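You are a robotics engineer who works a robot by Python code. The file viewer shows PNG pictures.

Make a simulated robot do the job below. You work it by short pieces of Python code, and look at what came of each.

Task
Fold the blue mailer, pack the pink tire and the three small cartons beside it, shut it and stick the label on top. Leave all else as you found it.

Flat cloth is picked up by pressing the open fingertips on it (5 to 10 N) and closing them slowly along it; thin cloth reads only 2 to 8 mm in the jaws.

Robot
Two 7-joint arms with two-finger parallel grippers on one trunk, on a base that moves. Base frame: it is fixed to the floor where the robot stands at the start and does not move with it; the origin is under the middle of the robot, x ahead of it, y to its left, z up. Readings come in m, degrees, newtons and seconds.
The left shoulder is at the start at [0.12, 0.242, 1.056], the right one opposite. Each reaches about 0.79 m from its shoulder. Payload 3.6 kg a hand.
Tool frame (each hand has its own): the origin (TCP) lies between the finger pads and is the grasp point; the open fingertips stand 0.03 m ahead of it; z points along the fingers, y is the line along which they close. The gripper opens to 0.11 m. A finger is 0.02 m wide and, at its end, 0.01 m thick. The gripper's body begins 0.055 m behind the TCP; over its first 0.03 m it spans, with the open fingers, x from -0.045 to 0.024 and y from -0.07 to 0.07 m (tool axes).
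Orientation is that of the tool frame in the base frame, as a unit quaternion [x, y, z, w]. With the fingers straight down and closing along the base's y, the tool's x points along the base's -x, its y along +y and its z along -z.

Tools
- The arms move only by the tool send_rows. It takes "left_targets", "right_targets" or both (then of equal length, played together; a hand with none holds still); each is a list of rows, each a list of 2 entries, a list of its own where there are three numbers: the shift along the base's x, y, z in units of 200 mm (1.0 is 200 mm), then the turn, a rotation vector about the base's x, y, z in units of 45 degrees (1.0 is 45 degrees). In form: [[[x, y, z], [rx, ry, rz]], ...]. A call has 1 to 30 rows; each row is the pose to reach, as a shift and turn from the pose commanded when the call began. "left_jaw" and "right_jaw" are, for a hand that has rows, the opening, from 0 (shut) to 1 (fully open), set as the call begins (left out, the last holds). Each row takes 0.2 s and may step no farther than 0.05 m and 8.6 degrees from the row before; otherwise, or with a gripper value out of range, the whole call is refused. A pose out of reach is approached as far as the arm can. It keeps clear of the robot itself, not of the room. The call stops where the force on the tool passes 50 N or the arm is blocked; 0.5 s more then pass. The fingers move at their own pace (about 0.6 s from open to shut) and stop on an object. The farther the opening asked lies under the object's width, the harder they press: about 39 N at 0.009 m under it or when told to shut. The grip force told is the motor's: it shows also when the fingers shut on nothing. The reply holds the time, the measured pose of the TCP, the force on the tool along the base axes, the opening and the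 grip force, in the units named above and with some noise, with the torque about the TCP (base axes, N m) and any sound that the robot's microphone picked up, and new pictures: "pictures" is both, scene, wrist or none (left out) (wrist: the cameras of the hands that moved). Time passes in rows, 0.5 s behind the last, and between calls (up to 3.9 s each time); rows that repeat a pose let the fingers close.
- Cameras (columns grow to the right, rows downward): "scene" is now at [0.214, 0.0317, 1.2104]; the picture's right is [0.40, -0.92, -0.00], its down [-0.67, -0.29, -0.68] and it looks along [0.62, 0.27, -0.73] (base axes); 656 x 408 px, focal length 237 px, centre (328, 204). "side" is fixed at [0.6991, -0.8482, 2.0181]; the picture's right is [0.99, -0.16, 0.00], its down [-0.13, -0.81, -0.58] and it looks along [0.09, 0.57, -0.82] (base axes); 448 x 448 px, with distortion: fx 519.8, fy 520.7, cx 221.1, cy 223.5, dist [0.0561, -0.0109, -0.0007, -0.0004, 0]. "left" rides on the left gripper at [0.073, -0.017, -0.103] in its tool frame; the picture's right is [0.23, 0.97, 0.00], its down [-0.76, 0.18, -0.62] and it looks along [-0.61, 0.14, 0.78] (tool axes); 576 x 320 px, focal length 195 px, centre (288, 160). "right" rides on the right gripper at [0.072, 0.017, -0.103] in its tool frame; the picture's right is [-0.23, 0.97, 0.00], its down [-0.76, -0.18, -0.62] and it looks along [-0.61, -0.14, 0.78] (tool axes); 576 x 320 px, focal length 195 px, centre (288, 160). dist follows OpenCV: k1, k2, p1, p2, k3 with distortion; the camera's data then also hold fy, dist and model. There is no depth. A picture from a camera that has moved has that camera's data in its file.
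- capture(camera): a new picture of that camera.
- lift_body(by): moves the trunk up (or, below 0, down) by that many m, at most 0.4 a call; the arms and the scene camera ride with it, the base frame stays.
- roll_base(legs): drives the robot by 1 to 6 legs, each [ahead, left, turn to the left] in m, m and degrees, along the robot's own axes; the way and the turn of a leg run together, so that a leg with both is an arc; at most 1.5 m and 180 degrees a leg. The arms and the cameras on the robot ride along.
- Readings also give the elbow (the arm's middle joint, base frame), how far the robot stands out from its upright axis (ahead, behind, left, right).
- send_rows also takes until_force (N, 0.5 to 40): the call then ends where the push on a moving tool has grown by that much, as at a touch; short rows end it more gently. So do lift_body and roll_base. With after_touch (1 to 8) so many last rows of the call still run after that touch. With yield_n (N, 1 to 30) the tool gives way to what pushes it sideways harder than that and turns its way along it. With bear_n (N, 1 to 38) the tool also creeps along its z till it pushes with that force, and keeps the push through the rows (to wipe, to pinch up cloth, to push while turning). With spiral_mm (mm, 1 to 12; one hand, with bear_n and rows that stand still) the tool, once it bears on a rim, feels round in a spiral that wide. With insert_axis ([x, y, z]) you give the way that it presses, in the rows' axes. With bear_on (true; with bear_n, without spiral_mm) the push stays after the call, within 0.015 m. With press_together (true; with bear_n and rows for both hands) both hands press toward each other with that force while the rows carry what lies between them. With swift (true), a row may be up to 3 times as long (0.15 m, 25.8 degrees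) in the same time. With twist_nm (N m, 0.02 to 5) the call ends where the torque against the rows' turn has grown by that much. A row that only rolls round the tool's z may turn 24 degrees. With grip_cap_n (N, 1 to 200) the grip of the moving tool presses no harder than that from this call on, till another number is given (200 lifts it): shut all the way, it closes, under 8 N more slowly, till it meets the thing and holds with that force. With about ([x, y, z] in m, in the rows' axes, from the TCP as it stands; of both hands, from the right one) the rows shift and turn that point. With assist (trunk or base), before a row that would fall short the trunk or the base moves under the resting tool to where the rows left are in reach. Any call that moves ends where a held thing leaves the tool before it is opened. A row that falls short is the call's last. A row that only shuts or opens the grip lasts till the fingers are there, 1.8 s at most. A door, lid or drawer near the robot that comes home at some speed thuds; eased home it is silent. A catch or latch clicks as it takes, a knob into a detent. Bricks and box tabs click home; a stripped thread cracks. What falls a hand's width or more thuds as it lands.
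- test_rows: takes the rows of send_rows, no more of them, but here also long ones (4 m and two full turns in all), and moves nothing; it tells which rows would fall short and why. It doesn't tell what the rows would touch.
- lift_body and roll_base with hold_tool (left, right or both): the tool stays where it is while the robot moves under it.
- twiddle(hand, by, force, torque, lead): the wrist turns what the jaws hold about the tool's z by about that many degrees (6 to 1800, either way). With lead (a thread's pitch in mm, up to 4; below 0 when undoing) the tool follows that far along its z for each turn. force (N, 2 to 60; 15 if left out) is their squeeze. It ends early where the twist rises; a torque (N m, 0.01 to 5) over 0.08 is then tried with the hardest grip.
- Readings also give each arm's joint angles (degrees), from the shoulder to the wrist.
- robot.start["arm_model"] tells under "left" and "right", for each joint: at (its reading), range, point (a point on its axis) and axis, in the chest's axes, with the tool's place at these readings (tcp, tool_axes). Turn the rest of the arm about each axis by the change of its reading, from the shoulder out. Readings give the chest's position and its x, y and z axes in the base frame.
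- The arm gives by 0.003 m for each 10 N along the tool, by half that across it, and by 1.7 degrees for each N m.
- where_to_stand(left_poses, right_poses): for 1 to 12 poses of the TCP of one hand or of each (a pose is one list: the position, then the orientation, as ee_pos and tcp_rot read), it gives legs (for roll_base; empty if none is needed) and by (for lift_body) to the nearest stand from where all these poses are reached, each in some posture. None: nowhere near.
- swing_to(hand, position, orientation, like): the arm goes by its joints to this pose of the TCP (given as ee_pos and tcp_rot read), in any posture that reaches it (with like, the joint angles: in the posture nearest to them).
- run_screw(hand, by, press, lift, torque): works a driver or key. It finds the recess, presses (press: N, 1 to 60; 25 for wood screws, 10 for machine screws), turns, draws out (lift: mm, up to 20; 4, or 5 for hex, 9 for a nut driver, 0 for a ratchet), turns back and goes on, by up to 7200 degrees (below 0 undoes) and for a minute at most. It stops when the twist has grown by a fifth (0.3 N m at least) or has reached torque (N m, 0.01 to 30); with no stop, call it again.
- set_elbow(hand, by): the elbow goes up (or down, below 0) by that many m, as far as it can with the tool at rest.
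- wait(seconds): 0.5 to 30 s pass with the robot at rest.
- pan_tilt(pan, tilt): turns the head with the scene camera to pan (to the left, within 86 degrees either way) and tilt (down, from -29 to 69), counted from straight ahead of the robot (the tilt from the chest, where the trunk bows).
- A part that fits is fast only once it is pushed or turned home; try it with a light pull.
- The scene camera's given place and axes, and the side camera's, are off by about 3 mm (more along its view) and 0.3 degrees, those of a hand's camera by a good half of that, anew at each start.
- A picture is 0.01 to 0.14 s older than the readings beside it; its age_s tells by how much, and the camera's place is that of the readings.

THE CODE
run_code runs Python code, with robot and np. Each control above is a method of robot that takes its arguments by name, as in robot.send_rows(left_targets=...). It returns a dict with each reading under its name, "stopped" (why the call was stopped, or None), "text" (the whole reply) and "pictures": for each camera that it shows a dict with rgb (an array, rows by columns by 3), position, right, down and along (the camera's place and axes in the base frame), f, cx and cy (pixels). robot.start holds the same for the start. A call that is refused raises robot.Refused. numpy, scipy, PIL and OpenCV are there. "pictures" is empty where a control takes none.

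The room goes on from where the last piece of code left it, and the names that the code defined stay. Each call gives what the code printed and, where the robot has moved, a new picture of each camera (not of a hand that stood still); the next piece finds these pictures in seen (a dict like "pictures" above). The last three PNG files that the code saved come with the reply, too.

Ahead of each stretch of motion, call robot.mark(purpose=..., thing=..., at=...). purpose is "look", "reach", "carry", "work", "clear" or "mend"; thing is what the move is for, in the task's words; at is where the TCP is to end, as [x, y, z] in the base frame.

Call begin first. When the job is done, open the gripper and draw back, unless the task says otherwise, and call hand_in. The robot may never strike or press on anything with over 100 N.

Request:
begin()

```text
The code runs in /workdir/runs/start0.
time: 0.0
left_ee_pos: [0.419, 0.4141, 0.9371]
left_tcp_rot: [-0.002, 1.0, -0.001, 0.0]
left_ft_force: [-0.5, -0.5, -0.1]
left_moment: [-0.02, -0.02, 0.03]
left_finger_gap: 0.1099
left_gripper_force: 0.1
left_joint angles: [12.3, 109.1, 6.0, 120.1, 137.5, -98.4, 60.7]
left_elbow: [0.1564, 0.5354, 1.1592]
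right_ee_pos: [0.3474, -0.0244, 0.9975]
right_tcp_rot: [0.0, 1.0, 0.001, -0.001]
right_ft_force: [0.0, 0.1, 0.3]
right_moment: [0.0, 0.01, -0.03]
right_finger_gap: 0.1099
right_gripper_force: 0.0
right_joint angles: [119.5, 15.8, -74.5, 122.5, -111.2, 122.4, -112.3]
right_elbow: [0.4166, -0.3019, 1.136]
trunk travel left (down, up): [-0.175, 0.588]
robot x, y, heading: [0.0009, 0.0005, 0.0]
stands out: [0.489, 0.304, 0.611, 0.367]
chest position: [0.1012, 0.0004, 1.0618]
chest axes: [[0.9595, -0.0001, -0.2818], [0.0, 1.0, -0.0002], [0.2818, 0.0002, 0.9595]]
head pan, tilt: [23.3, 47.3]
at 0 s; pictures: scene, right, left, side
```

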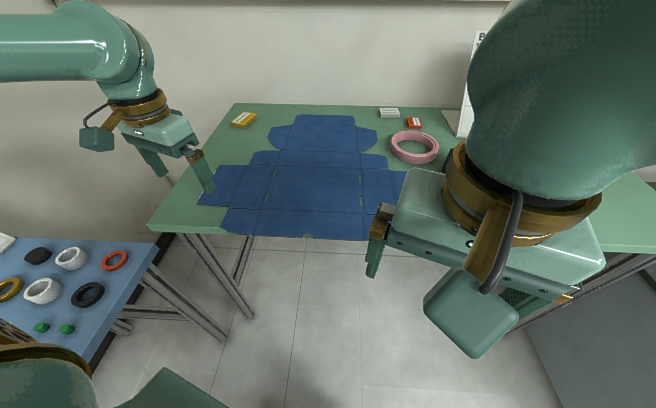

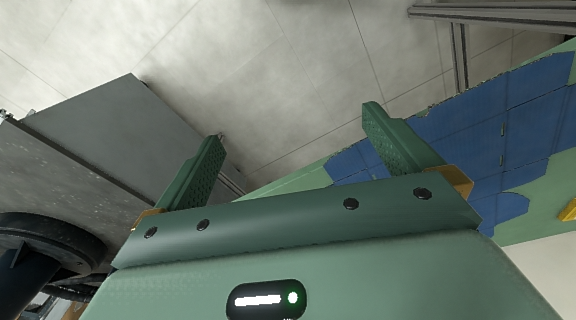

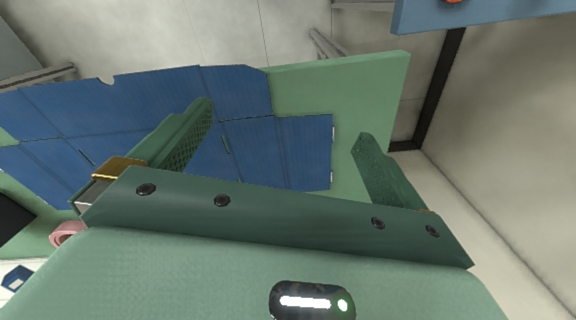

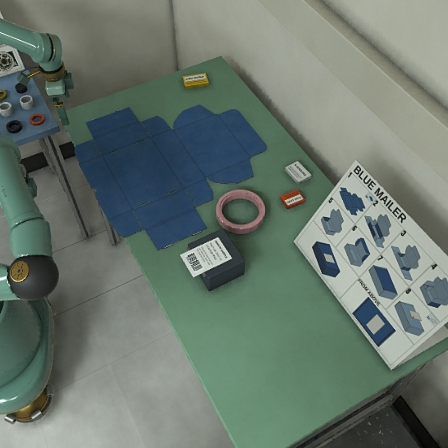

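```python
from PIL import Image
import cv2, json
print(robot.start.keys())
P=robot.start['pictures']
for k,v in P.items():
    print(k,{a:b for a,b in v.items() if a!='rgb'})
def up(img,box,s,name):
    x0,y0,x1,y1=box
    im=Image.fromarray(np.asarray(img)[y0:y1,x0:x1].astype(np.uint8)).resize(((x1-x0)*s,(y1-y0)*s),Image.LANCZOS)
    im.save(name)
up(P['side']['rgb'],(285,150,448,375),6,'a.png')
up(P['side']['rgb'],(60,50,330,300),5,'b.png')
up(P['scene']['rgb'],(140,90,480,260),4,'c.png')
print(robot.start['arm_model'])
print(robot.start['text'])
```

```text
dict_keys(['stopped', 'text', 'time', 'left_ee_pos', 'left_tcp_rot', 'left_ft_force', 'left_moment', 'left_finger_gap', 'left_gripper_force', 'left_joint angles', 'left_elbow', 'right_ee_pos', 'right_tcp_rot', 'right_ft_force', 'right_moment', 'right_finger_gap', 'right_gripper_force', 'right_joint angles', 'right_elbow', 'trunk travel left (down, up)', 'robot x, y, heading', 'stands out', 'chest position', 'chest axes', 'head pan, tilt', 'pictures', 'arm_model'])
scene {'position': array([0.214 , 0.0317, 1.2104]), 'right': array([ 3.961e-01, -9.182e-01, -1.000e-04]), 'down': array([-0.6748, -0.291 , -0.6782]), 'along': array([ 0.6227,  0.2687, -0.7349]), 'f': 236.9, 'cx': 328.0, 'cy': 204.0, 'age_s': 0.051}
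right {'position': array([ 0.2732, -0.0079,  1.0999]), 'right': array([ 2.256e-01,  9.742e-01, -7.000e-04]), 'down': array([ 0.7624, -0.1762,  0.6227]), 'along': array([ 0.6065, -0.141 , -0.7825]), 'f': 194.6, 'cx': 288.0, 'cy': 160.0, 'age_s': 0.052}
left {'position': array([0.3465, 0.3979, 1.04  ]), 'right': array([-2.295e-01,  9.733e-01,  6.000e-04]), 'down': array([0.7614, 0.1792, 0.623 ]), 'along': array([ 0.6062,  0.1434, -0.7822]), 'f': 194.6, 'cx': 288.0, 'cy': 160.0, 'age_s': 0.041}
side {'position': array([ 0.6991, -0.8482,  2.0181]), 'right': array([ 0.9877, -0.1563,  0.    ]), 'down': array([-0.1278, -0.8078, -0.5754]), 'along': array([ 0.0899,  0.5683, -0.8179]), 'f': 519.8, 'cx': 221.1, 'cy': 223.5, 'fy': 520.7, 'dist': array([ 0.0561, -0.0109, -0.0007, -0.0004,  0.    ]), 'model': 'radial', 'age_s': 0.044}
{'left': {'at': [12.33, 109.15, 5.96, 120.07, 137.54, -98.44, 60.71], 'range': [[-66.0, 170.0], [-23.0, 147.0], [-147.0, 147.0], [2.0, 144.0], [-164.0, 164.0], [-164.0, 164.0], [-172.0, 172.0]], 'point': [[0.0193, 0.1735, 0.0002], [0.0193, 0.2415, 0.0002], [0.0127, 0.3299, 0.0302], [0.0251, 0.5352, 0.1092], [0.1163, 0.5122, 0.1316], [0.2843, 0.4138, 0.1525], [0.2998, 0.4138, 0.0997]], 'axis': [[0.0001, -1.0, -0.0002], [0.9768, 0.0, 0.2141], [0.0703, -0.9446, -0.3205], [0.3026, 0.3264, -0.8955], [-0.8578, 0.5028, -0.1066], [-0.8652, -0.4249, 0.2662], [-0.2828, -0.0004, 0.9592]], 'slides': [False, False, False, False, False, False, False], 'tcp': [0.338, 0.4139, -0.0298], 'tool_axes': [[-0.9592, -0.0013, -0.2828], [-0.0014, 1.0, 0.0], [0.2828, 0.0004, -0.9592]]}, 'right': {'at': [119.45, 15.83, -74.52, 122.5, -111.19, 122.44, -112.3], 'range': [[-66.0, 170.0], [-23.0, 147.0], [-147.0, 147.0], [2.0, 144.0], [-164.0, 164.0], [-164.0, 164.0], [-172.0, 172.0]],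 'point': [[0.0193, -0.1739, 0.0001], [0.0193, -0.2419, 0.0001], [0.0977, -0.2674, 0.0444], [0.2835, -0.3, 0.1584], [0.2717, -0.2066, 0.1804], [0.1996, -0.0247, 0.1903], [0.2151, -0.0247, 0.1375]], 'axis': [[0.0001, -1.0, -0.0002], [0.4922, 0.0002, -0.8705], [0.8375, -0.2728, 0.4735], [-0.5377, -0.2569, 0.803], [-0.3678, 0.9285, 0.0507], [-0.6283, 0.3283, -0.7053], [0.2813, 0.0001, -0.9596]], 'slides': [False, False, False, False, False, False, False], 'tcp': [0.2531, -0.0247, 0.008], 'tool_axes': [[-0.9596, -0.0004, -0.2813], [-0.0004, 1.0, 0.0], [0.2813, 0.0001, -0.9596]]}}
time: 0.0
left_ee_pos: [0.419, 0.4141, 0.9371]
left_tcp_rot: [-0.002, 1.0, -0.001, 0.0]
left_ft_force: [-0.5, -0.5, -0.1]
left_moment: [-0.02, -0.02, 0.03]
left_finger_gap: 0.1099
left_gripper_force: 0.1
left_joint angles: [12.3, 109.1, 6.0, 120.1, 137.5, -98.4, 60.7]
left_elbow: [0.1564, 0.5354, 1.1592]
right_ee_pos: [0.3474, -0.0244, 0.9975]
right_tcp_rot: [0.0, 1.0, 0.001, -0.001]
right_ft_force: [0.0, 0.1, 0.3]
right_moment: [0.0, 0.01, -0.03]
right_finger_gap: 0.1099
right_gripper_force: 0.0
right_joint angles: [119.5, 15.8, -74.5, 122.5, -111.2, 122.4, -112.3]
right_elbow: [0.4166, -0.3019, 1.136]
trunk travel left (down, up): [-0.175, 0.588]
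robot x, y, heading: [0.0009, 0.0005, 0.0]
stands out: [0.489, 0.304, 0.611, 0.367]
chest position: [0.1012, 0.0004, 1.0618]
chest axes: [[0.9595, -0.0001, -0.2818], [0.0, 1.0, -0.0002], [0.2818, 0.0002, 0.9595]]
head pan, tilt: [23.3, 47.3]
at 0 s; pictures: a.png, b.png, c.png
```

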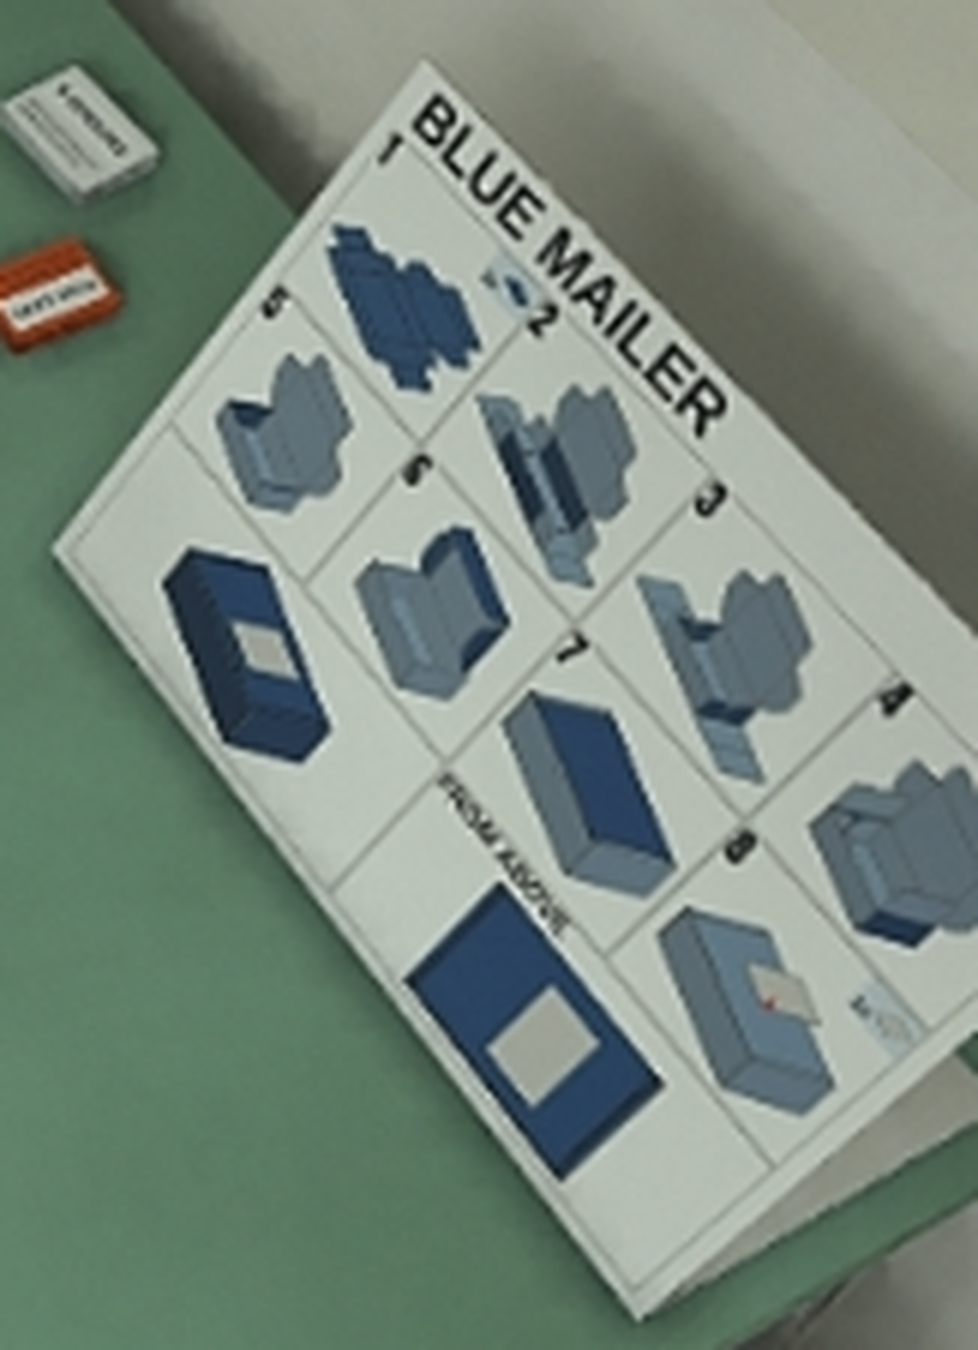

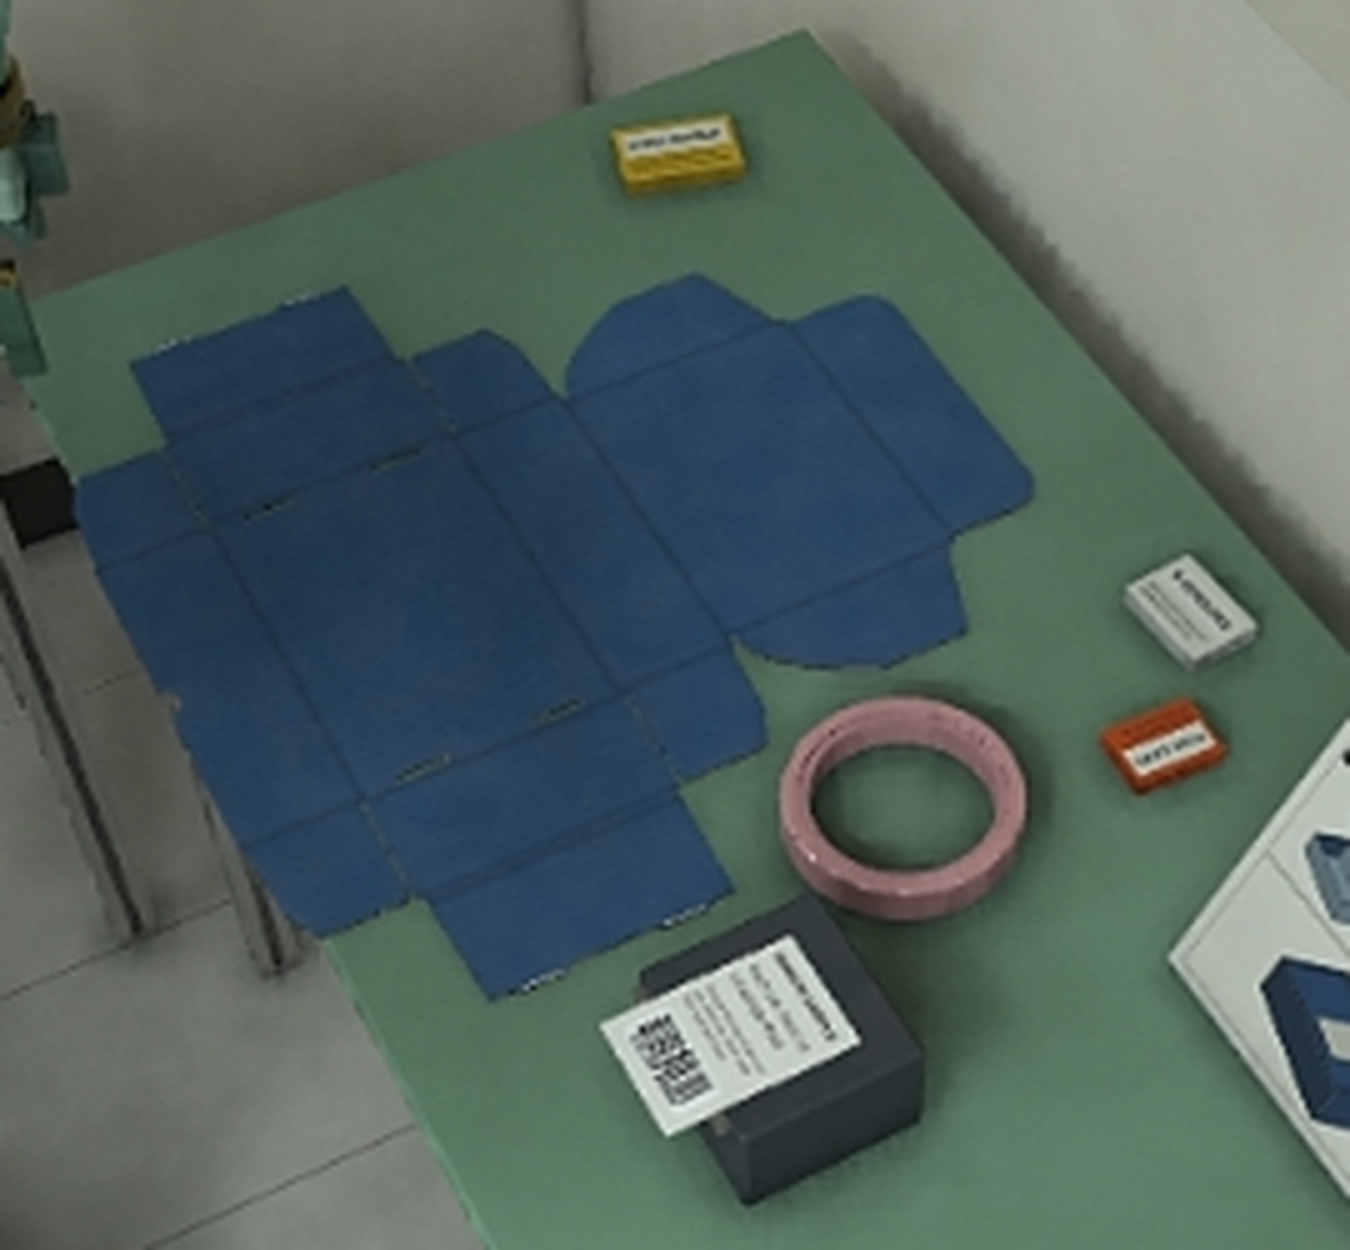

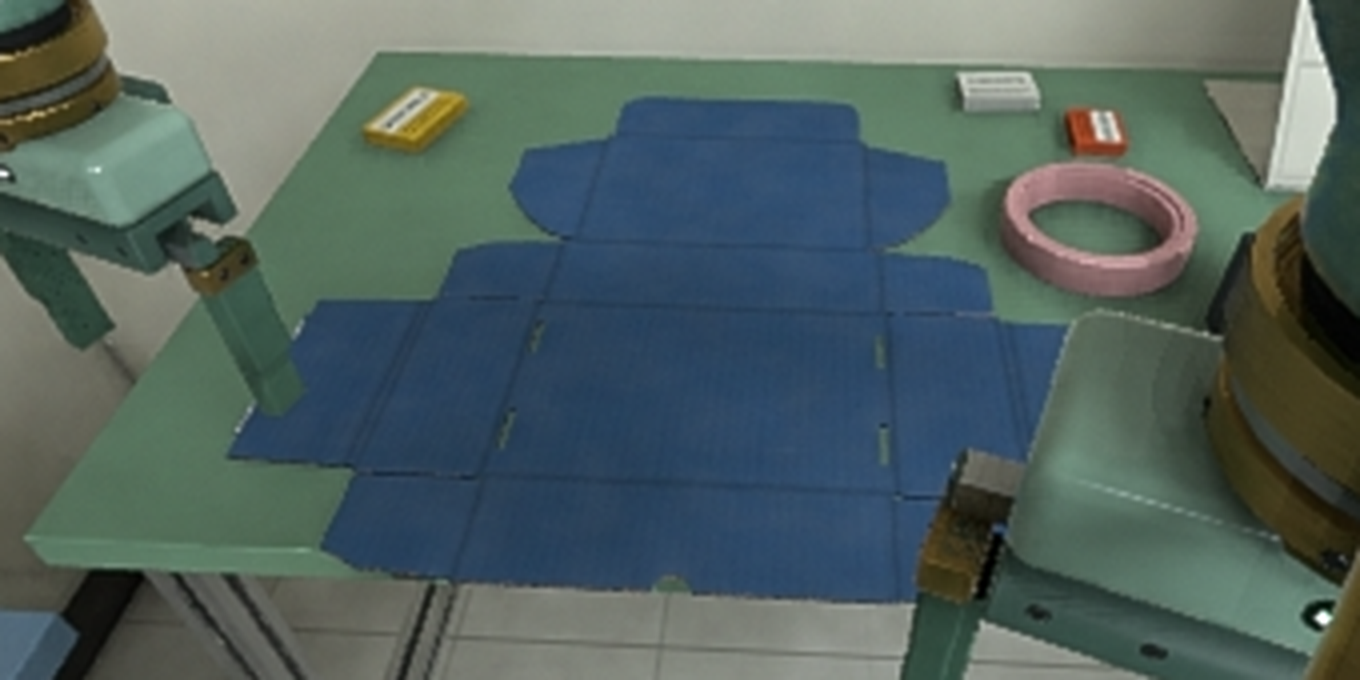

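```python
from scipy.spatial.transform import Rotation as Rot
from scipy.optimize import least_squares
def cam_ray(c,u,v):
    fx=c['f']; fy=c.get('fy',fx)
    x=(u-c['cx'])/fx; y=(v-c['cy'])/fy
    if 'dist' in c and c['dist'] is not None:
        K=np.array([[fx,0,c['cx']],[0,fy,c['cy']],[0,0,1.]])
        x,y=cv2.undistortPoints(np.array([[[u,v]]],float),K,np.array(c['dist'],float))[0,0]
    d=np.array(c['along'])+x*np.array(c['right'])+y*np.array(c['down'])
    return np.array(c['position'],float), d/np.linalg.norm(d)
def proj(c,p):
    p=np.atleast_2d(np.array(p,float))-np.array(c['position'])
    z=p@np.array(c['along']); x=p@np.array(c['right'])/z; y=p@np.array(c['down'])/z
    fx=c['f']; fy=c.get('fy',fx)
    if 'dist' in c and c['dist'] is not None:
        k1,k2,p1,p2,k3=c['dist']; r2=x*x+y*y; s=1+k1*r2+k2*r2*r2+k3*r2**3
        x,y=x*s+2*p1*x*y+p2*(r2+2*x*x), y*s+p1*(r2+2*y*y)+2*p2*x*y
    return np.stack([c['cx']+fx*x,c['cy']+fy*y],1)
def onz(c,u,v,z):
    o,d=cam_ray(c,u,v); return o+d*(z-o[2])/d[2]
def tri(obs):
    A=np.zeros((3,3));b=np.zeros(3)
    for c,u,v in obs:
        o,d=cam_ray(c,u,v); M=np.eye(3)-np.outer(d,d); A+=M;b+=M@o
    p=np.linalg.solve(A,b)
    return p,[np.round(proj(c,p)[0]-[u,v],2) for c,u,v in obs]
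def avgcap(cam,n=6):
    L=[]
    for i in range(n):
        r=robot.capture(camera=cam); c=r['pictures'][cam]; L.append(c['rgb'].astype(float))
    c=dict(c); c['rgb']=np.mean(L,0); return c
S0={k:avgcap(k,6) for k in ['scene','side','left','right']}
def upf(img,box,s,name=None,gain=1.0,gamma=1.0):
    x0,y0,x1,y1=box
    a=np.asarray(img,float)[y0:y1,x0:x1]
    a=cv2.resize(a,None,fx=s,fy=s,interpolation=cv2.INTER_CUBIC)
    a=np.clip(255*(np.clip(a*gain,0,255)/255)**gamma,0,255).astype(np.uint8)
    if name: Image.fromarray(a).save(name)
    return a
# corresponding points
def bs(x,y): return (60+x/5-0.5,50+y/5-0.5)
def cs(x,y): return (140+x/4-0.5,90+y/4-0.5)
pairs=[((806,31),(378,53)),((131,362),(228,457)),((346,286),(320,300)),((453,430),(546,298)),((622,692),(886,312)),((214,525),(480,478)),((365,801),(896,494)),((568,400),(567,238)),((733,637),(873,249)),((697,272),(524,151)),((968,631),(947,162))]
for a,b in pairs:
    print(tri([(S0['side'],*bs(*a)),(S0['scene'],*cs(*b))]))
upf(S0['left']['rgb'],(0,30,430,230),3,'a.png',1.3)
upf(S0['right']['rgb'],(300,20,576,260),4,'b.png',1.3)
```

```text
(array([0.95468469, 0.77602596, 0.77342246]), [array([-0.  ,  0.12]), array([-0.05, -0.05])])
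(array([0.45197969, 0.49202191, 0.77879938]), [array([0.06, 0.56]), array([-0.56, -0.49])])
(array([0.59816643, 0.54422773, 0.77981965]), [array([0.04, 0.34]), array([-0.28, -0.26])])
(array([0.65953944, 0.38898252, 0.78643037]), [array([-0.  ,  0.59]), array([-0.41, -0.49])])
(array([0.74338801, 0.15758077, 0.78379098]), [array([-0.03,  0.12]), array([-0.05, -0.08])])
(array([0.50136776, 0.33954115, 0.77578425]), [array([-0.05,  0.43]), array([-0.32, -0.41])])
(array([0.58377795, 0.09971192, 0.78252002]), [array([-0.09,  0.22]), array([-0.13, -0.22])])
(array([0.73731232, 0.41709605, 0.77851386]), [array([-0.04, -0.34]), array([0.26, 0.32])])
(array([0.81643047, 0.19170808, 0.78155522]), [array([-0.05,  0.23]), array([-0.11, -0.16])])
(array([0.83832127, 0.52288685, 0.7791818 ]), [array([0.  , 0.19]), array([-0.1 , -0.11])])
(array([0.96112912, 0.17290719, 0.78307907]), [array([-0.03,  0.11]), array([-0.03, -0.05])])
at 0 s; pictures: a.png, b.png
```

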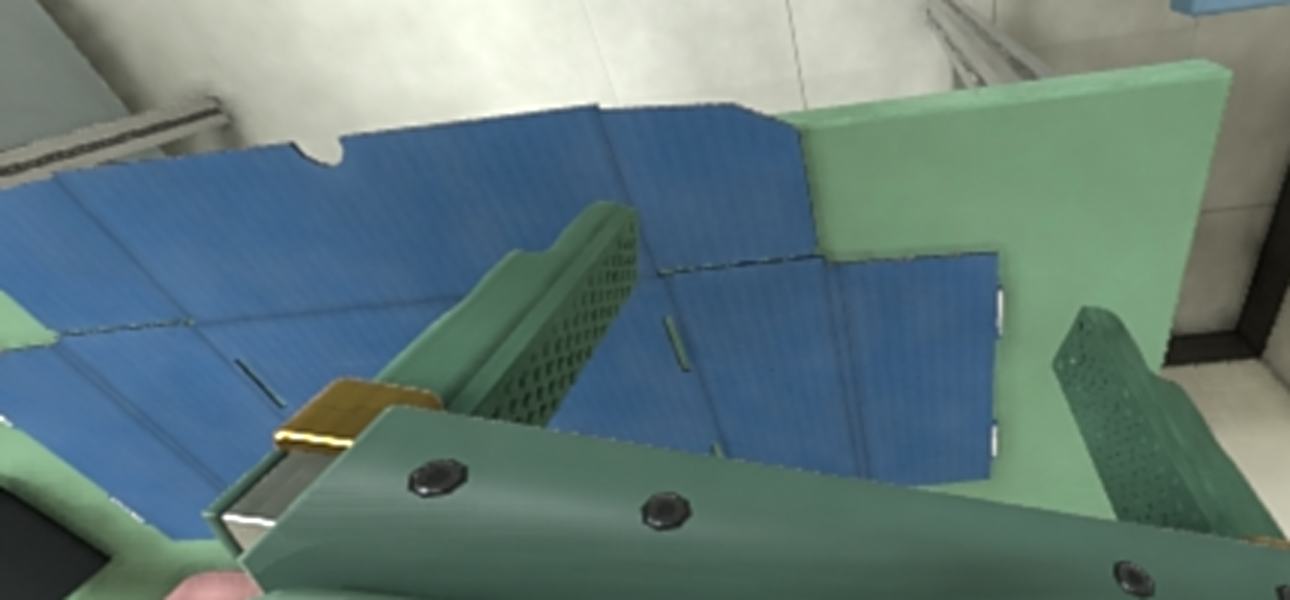

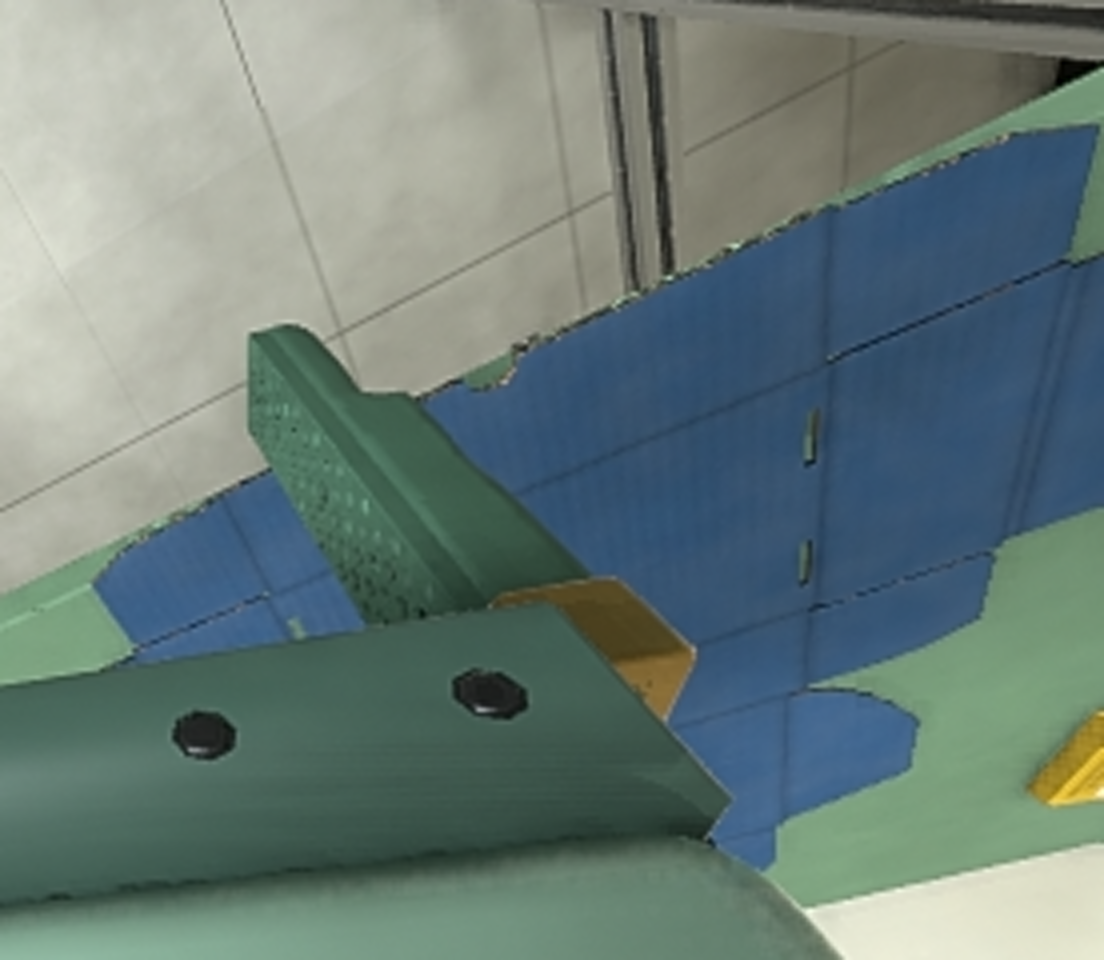

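```python
from PIL import ImageDraw
def frame(o,deg):
    a=np.radians(deg); R=np.array([[np.cos(a),-np.sin(a),0],[np.sin(a),np.cos(a),0],[0,0,1]]); return np.array(o,float),R
def ortho(c,F,z,ur,vr,res=0.0005,name=None,grid=0.05,gain=1.4,lines=None):
    o,R=F
    us=np.arange(ur[1],ur[0],-res); vs=np.arange(vr[1],vr[0],-res)
    U,V=np.meshgrid(us,vs,indexing='ij')
    pts=np.stack([U.ravel(),V.ravel(),np.full(U.size,z)],1)@R.T+o
    px=proj(c,pts).astype(np.float32)
    a=cv2.remap(np.asarray(c['rgb'],np.float32),px[:,0].reshape(U.shape),px[:,1].reshape(U.shape),cv2.INTER_CUBIC)
    a=np.clip(a*gain,0,255).astype(np.uint8)
    im=Image.fromarray(a); d=ImageDraw.Draw(im)
    if grid:
        for u in np.arange(np.ceil(ur[0]/grid)*grid,ur[1],grid):
            y=(ur[1]-u)/res; d.line([(0,y),(12,y)],fill=(255,255,0)); d.text((14,y-5),'%d'%round(u*1000),fill=(255,255,0))
            for v in np.arange(np.ceil(vr[0]/grid)*grid,vr[1],grid):
                x=(vr[1]-v)/res; d.line([(x-3,y),(x+3,y)],fill=(255,255,0)); d.line([(x,y-3),(x,y+3)],fill=(255,255,0))
        for v in np.arange(np.ceil(vr[0]/grid)*grid,vr[1],grid):
            x=(vr[1]-v)/res; d.line([(x,0),(x,12)],fill=(255,255,0)); d.text((x-8,14),'%d'%round(v*1000),fill=(255,255,0))
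    if lines:
        for L in lines:
            d.line([((vr[1]-q[1])/res,(ur[1]-q[0])/res) for q in L],fill=(255,0,0))
    if name: im.save(name)
    return im
F0=frame([0.622,0.246,0.781],19.3)
ortho(S0['side'],F0,0,(-0.2,0.5),(-0.5,0.45),0.0007,'a.png')
ortho(S0['scene'],F0,0,(-0.2,0.5),(-0.5,0.45),0.0007,'b.png')
ortho(S0['left'],F0,0,(-0.2,0.15),(-0.35,0.35),0.0005,'c.png');
```

```text
at 0 s; pictures: a.png, b.png, c.png
```

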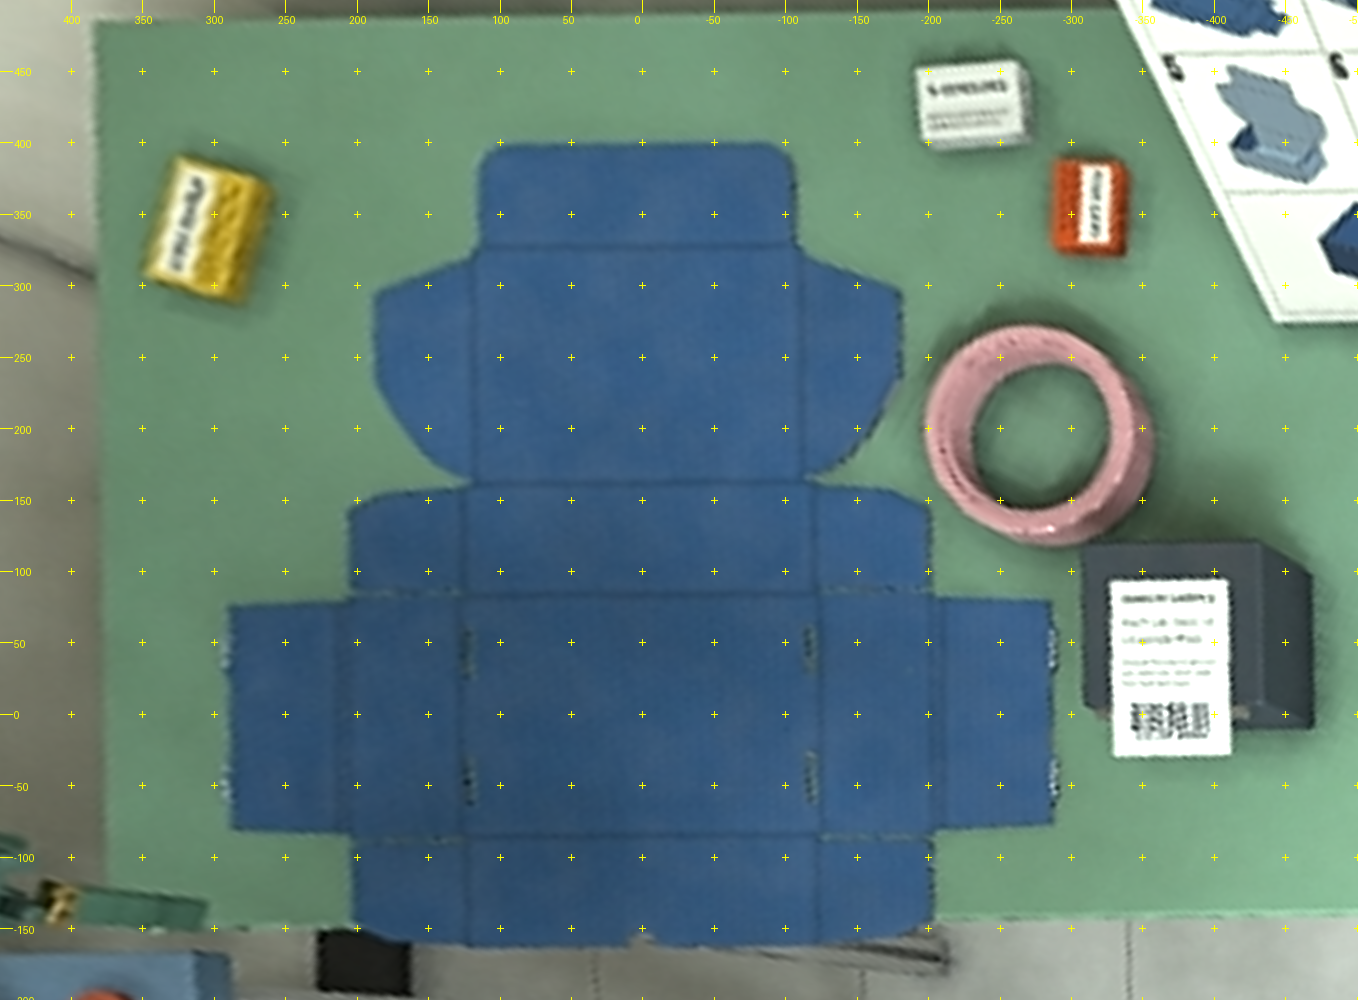

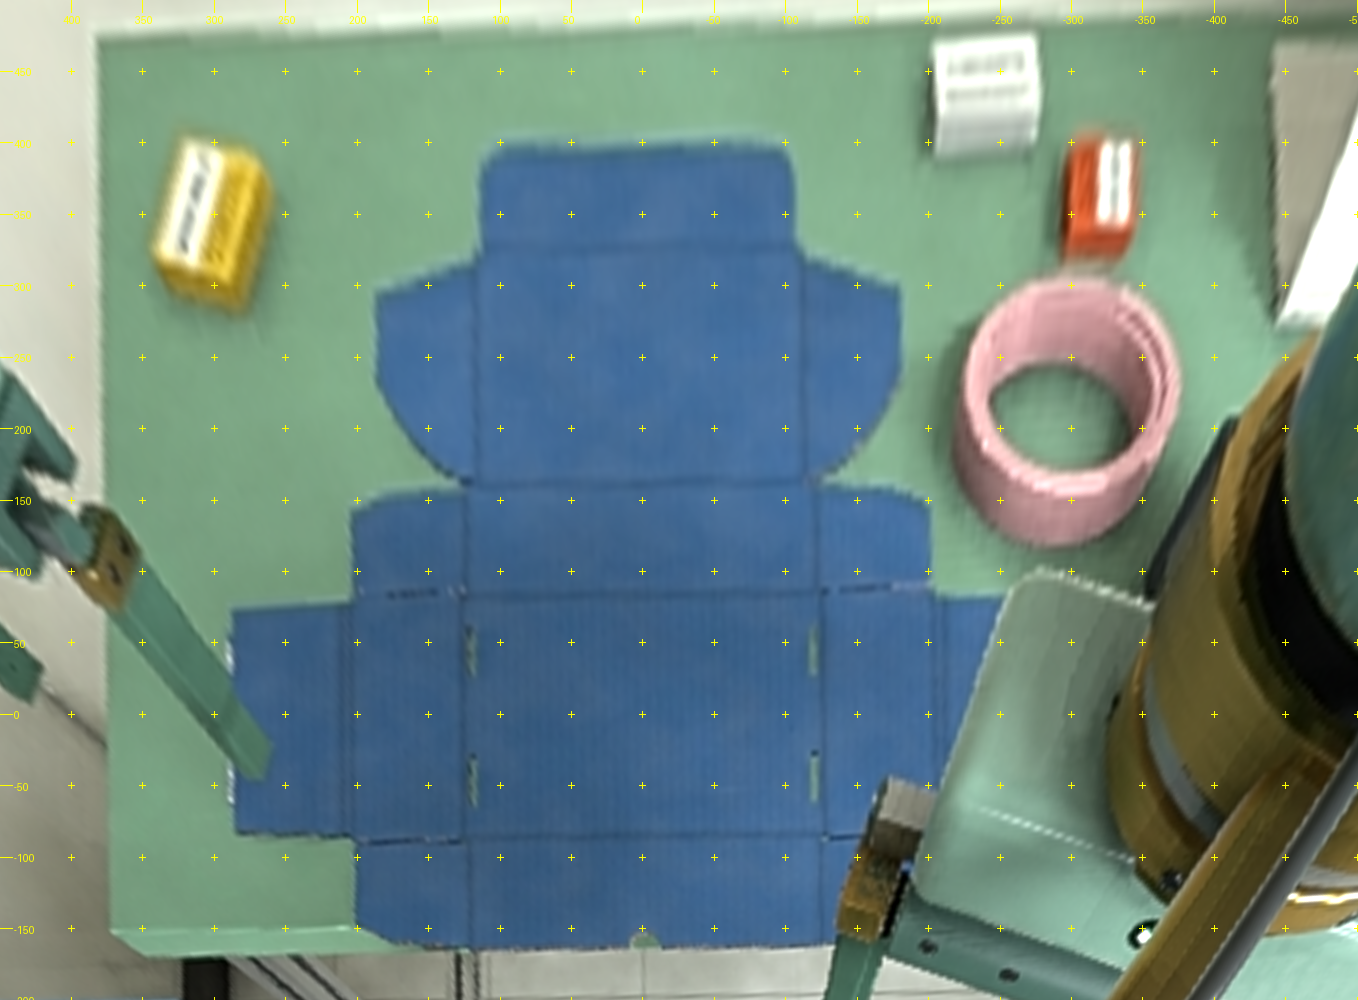

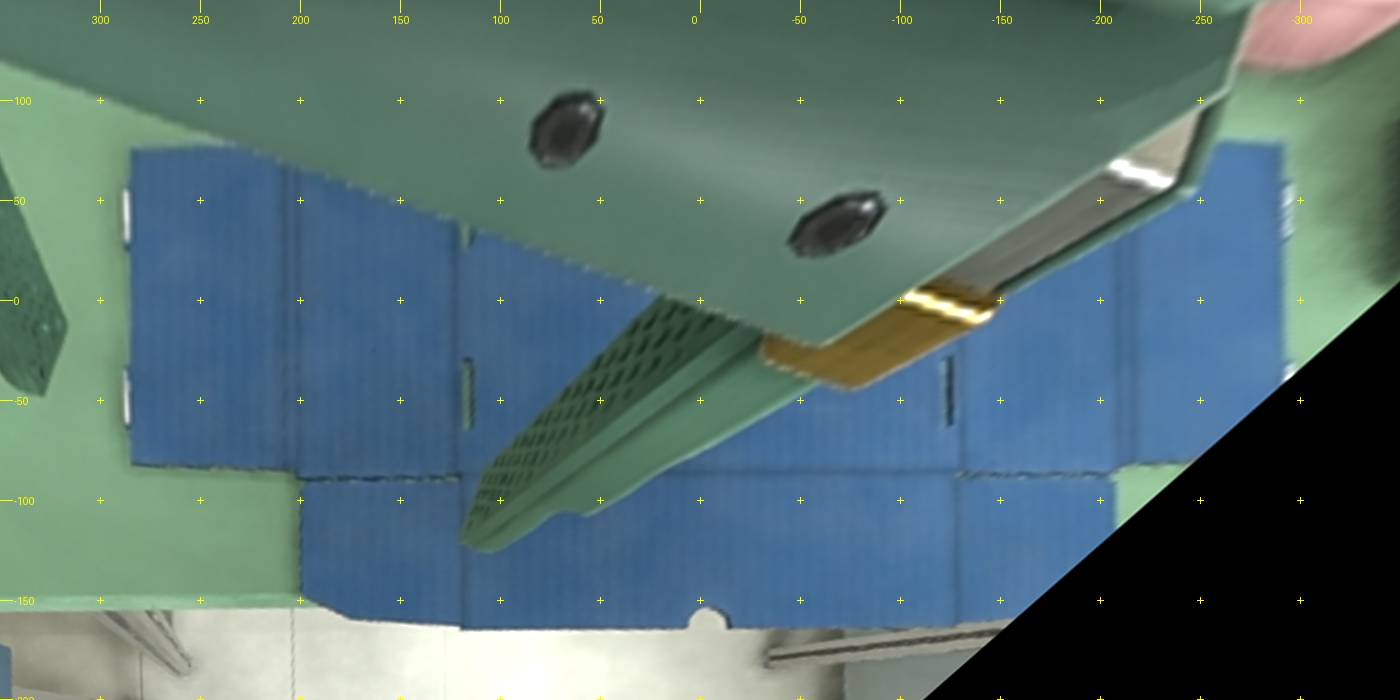

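```python
S0['side']=avgcap('side',24)
def a6(x,y): return (285+x/6-0.5,150+y/6-0.5)
# sheet corners TL, BL, BR and a point on the top edge: use 3D plane fit from known table height
c=S0['side']
BL=onz(c,*a6(55,550),0.782); BR=onz(c,*a6(640,1320),0.782)
e=(BR-BL)/np.linalg.norm(BR-BL)
o,d=cam_ray(c,*a6(422,58)); t=((BL-o)@e)/(d@e); TL=o+t*d
print(BL,BR,TL,np.linalg.norm(BR-BL),np.linalg.norm(TL-BL))
Wd=np.linalg.norm(BR-BL); Hh=np.linalg.norm(TL-BL); g=(BL-TL)/Hh
res=Wd/1400
X,Y=np.meshgrid(np.arange(0,Wd,res),np.arange(0,Hh,res))
pts=TL+X.reshape(-1,1)*e+Y.reshape(-1,1)*g
px=proj(c,pts).astype(np.float32)
a=cv2.remap(c['rgb'].astype(np.float32),px[:,0].reshape(X.shape),px[:,1].reshape(X.shape),cv2.INTER_LANCZOS4)
a=a+1.0*(a-cv2.GaussianBlur(a,(0,0),6))
Image.fromarray(np.clip(a*1.25,0,255).astype(np.uint8)).save('a.png')
upf(S0['side']['rgb'],(0,0,200,448),3,'b.png',1.3)
upf(S0['scene']['rgb'],(0,0,656,408),2,'c.png',1.1);
```

```text
[ 1.02875018 -0.08194659  0.782     ] [ 1.17270007 -0.47770585  0.782     ] [ 1.16538774 -0.03224729  1.04668119] 0.421125821071045 0.30198671465989146
at 0 s; pictures: a.png, b.png, c.png
```

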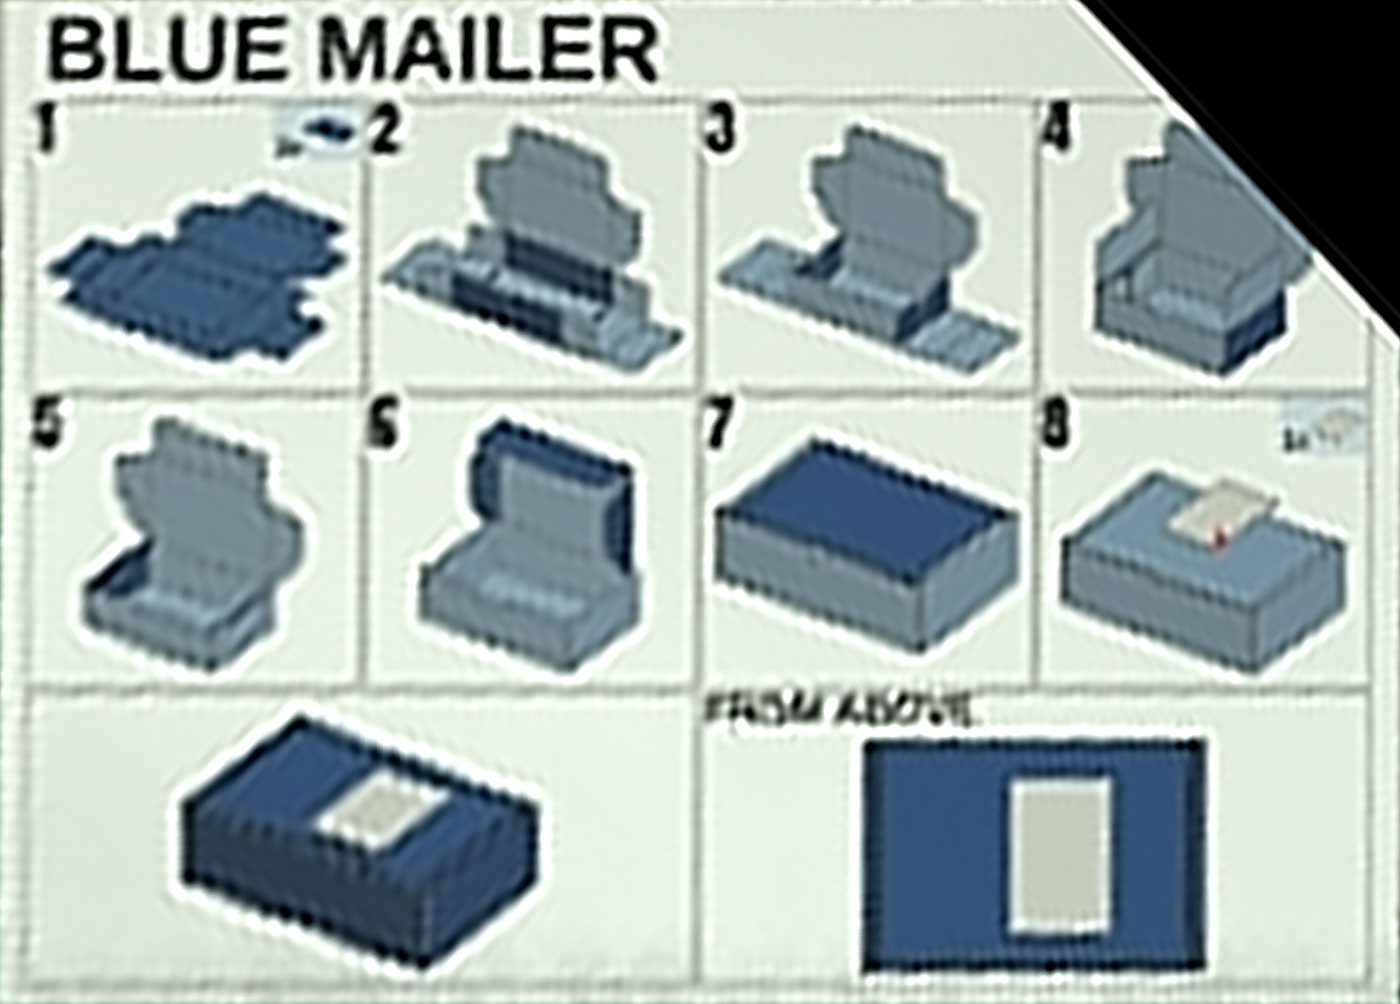

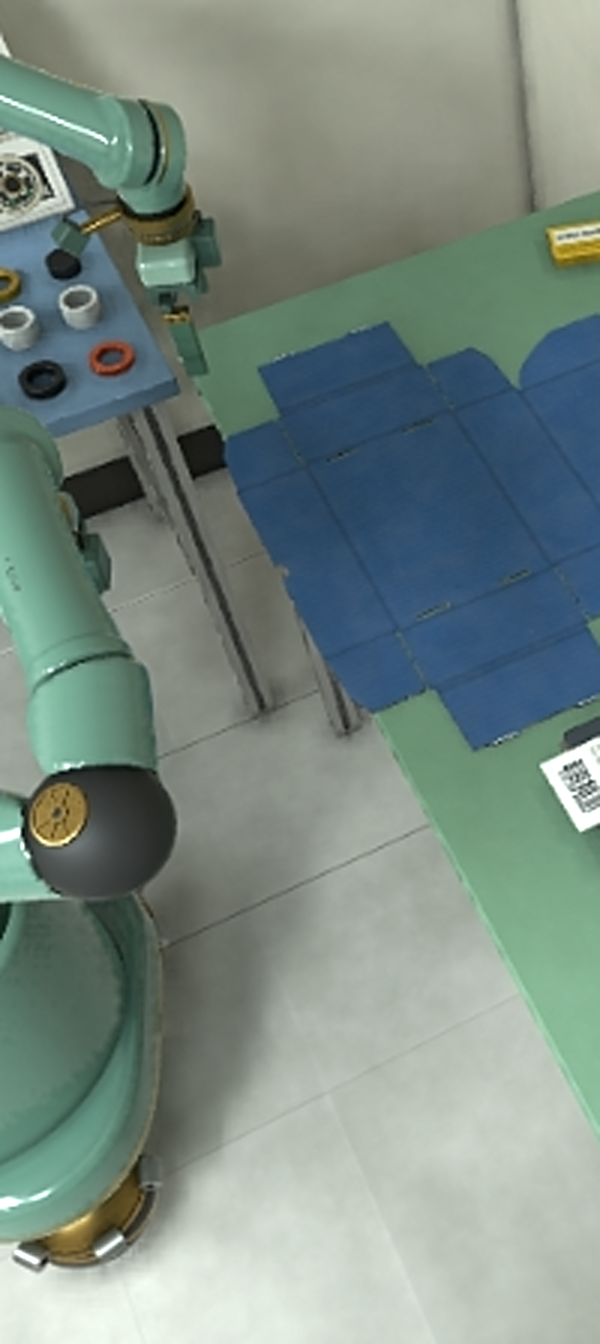

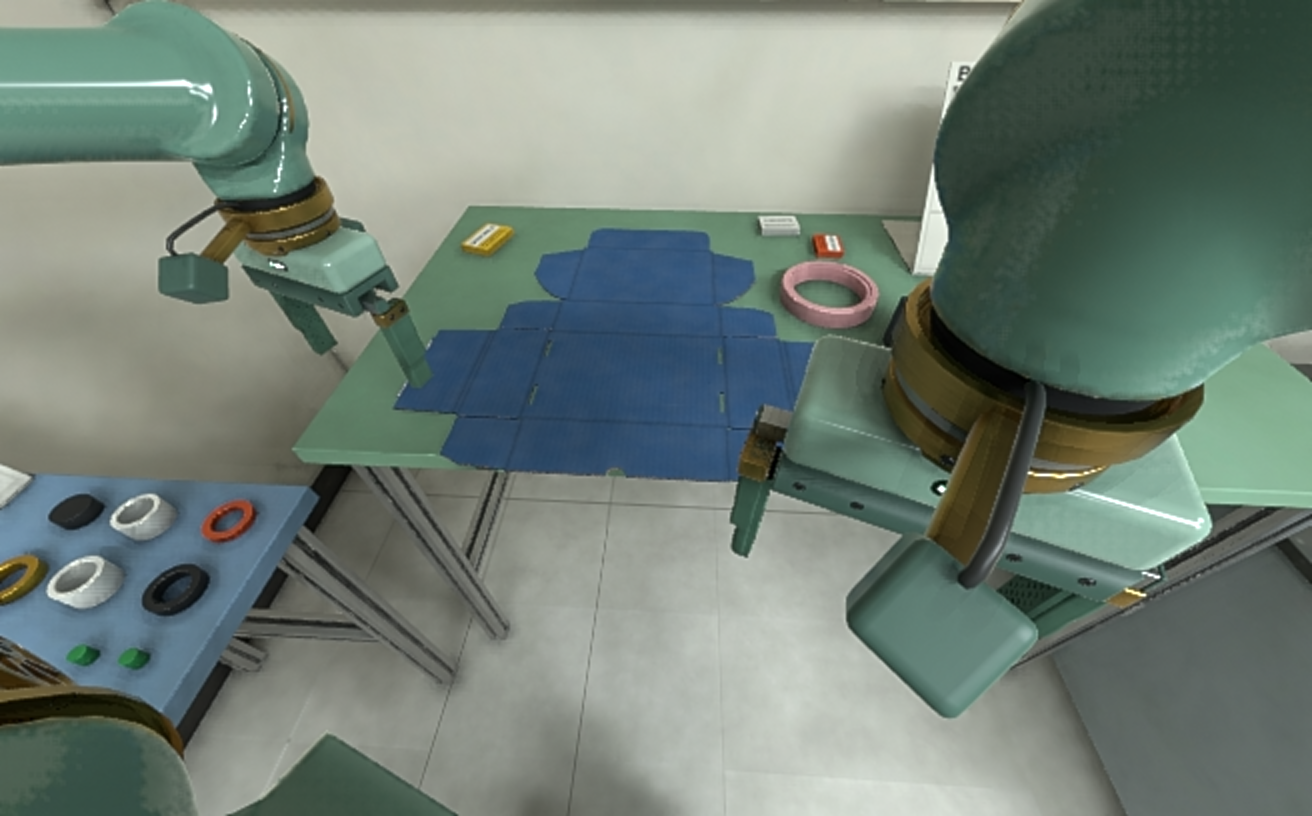

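```python
AM=robot.start['arm_model']
def rodr(a,t):
    K=np.array([[0,-a[2],a[1]],[a[2],0,-a[0]],[-a[1],a[0],0]]); return np.eye(3)+np.sin(t)*K+(1-np.cos(t))*K@K
ARM={}
for h in AM:
    m=AM[h]; ax=np.array(m['axis']); ax/=np.linalg.norm(ax,axis=1)[:,None]
    Rt=np.array(m['tool_axes']).T; Uu,_,Vv=np.linalg.svd(Rt)
    ARM[h]=dict(at=np.array(m['at']),rng=np.array(m['range']),pt=np.array(m['point']),ax=ax,tcp=np.array(m['tcp']),Rt=Uu@Vv)
def fk(h,q,chest):
    m=ARM[h]; R=chest[1].copy(); t=chest[0].copy(); P=[];A=[]
    for i in range(7):
        p=R@m['pt'][i]+t; a=R@m['ax'][i]; P.append(p);A.append(a)
        Ri=rodr(a,np.radians(q[i]-m['at'][i])); R=Ri@R; t=Ri@(t-p)+p
    return R@m['tcp']+t,R@m['Rt'],np.array(P),np.array(A)
def chest_of(r): return np.array(r['chest position']),np.array(r['chest axes']).T
def ik(h,p,Rg,q0,chest,it=60,wn=0.15,qref=None):
    q=np.array(q0,float); rng=ARM[h]['rng']
    for k in range(it):
        x,R,P,A=fk(h,q,chest)
        e=np.r_[p-x,0.25*Rot.from_matrix(Rg@R.T).as_rotvec()]
        J=np.vstack([np.cross(A,x-P).T,0.25*A.T])
        Ji=J.T@np.linalg.inv(J@J.T+2e-4*np.eye(6))
        mid=rng.mean(1); half=(rng[:,1]-rng[:,0])/2; s=(q-mid)/half
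        g=-wn*s**5 if k<it-15 else 0*s
        dq=Ji@e+(np.eye(7)-np.linalg.pinv(J)@J)@g
        n=np.abs(dq).max()
        if n>0.25: dq*=0.25/n
        q=np.clip(q+np.degrees(dq),rng[:,0]+2,rng[:,1]-2)
    x,R,P,A=fk(h,q,chest)
    return q,np.linalg.norm(p-x),np.degrees(Rot.from_matrix(Rg@R.T).magnitude()),P
ch=chest_of(robot.start)
for h in ['left','right']:
    x,R,P,A=fk(h,robot.start[h+'_joint angles'],ch); print(x,Rot.from_matrix(R).as_quat()); print(np.round(P,3))
def s3(x,y): return (x/3-0.5,y/3-0.5)
def c2(x,y): return (x/2-0.5,y/2-0.5)
print('blue table corner',tri([(S0['side'],*s3(175,378)),(S0['scene'],*c2(307,487))]))
print('red ring',tri([(S0['side'],*s3(112,355)),(S0['scene'],*c2(228,518))]))
upf(S0['side']['rgb'],(170,150,330,300),8,'a.png',1.3)
upf(S0['scene']['rgb'],(370,95,460,175),12,'b.png',1.1)
a=upf(S0['left']['rgb'],(170,85,230,175),10,None,1.4); b=upf(S0['left']['rgb'],(340,120,400,210),10,None,1.4)
Image.fromarray(np.hstack([a,b])).save('c.png')
```

```text
[0.41718345 0.41399361 0.9377167 ] [-3.58857274e-04  9.99999546e-01 -3.05889459e-04  8.28222788e-04]
[[0.12  0.174 1.057]
 [0.12  0.242 1.057]
 [0.122 0.33  1.087]
 [0.156 0.536 1.159]
 [0.25  0.513 1.155]
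 [0.417 0.414 1.128]
 [0.417 0.414 1.073]]
[ 0.34630707 -0.02406121  0.99842187] [-6.40542136e-04  9.99999639e-01  3.61275681e-04  4.25546675e-04]
[[ 0.12  -0.174  1.056]
 [ 0.12  -0.242  1.057]
 [ 0.207 -0.267  1.077]
 [ 0.418 -0.299  1.134]
 [ 0.413 -0.206  1.159]
 [ 0.346 -0.024  1.188]
 [ 0.346 -0.024  1.133]]
blue table corner (array([0.34281931, 0.56096573, 0.71311714]), [array([0.02, 0.25]), array([-0.25, -0.19])])
red ring (array([0.27343207, 0.59736327, 0.7241304 ]), [array([0.07, 0.35]), array([-0.48, -0.27])])
at 0 s; pictures: a.png, b.png, c.png
```

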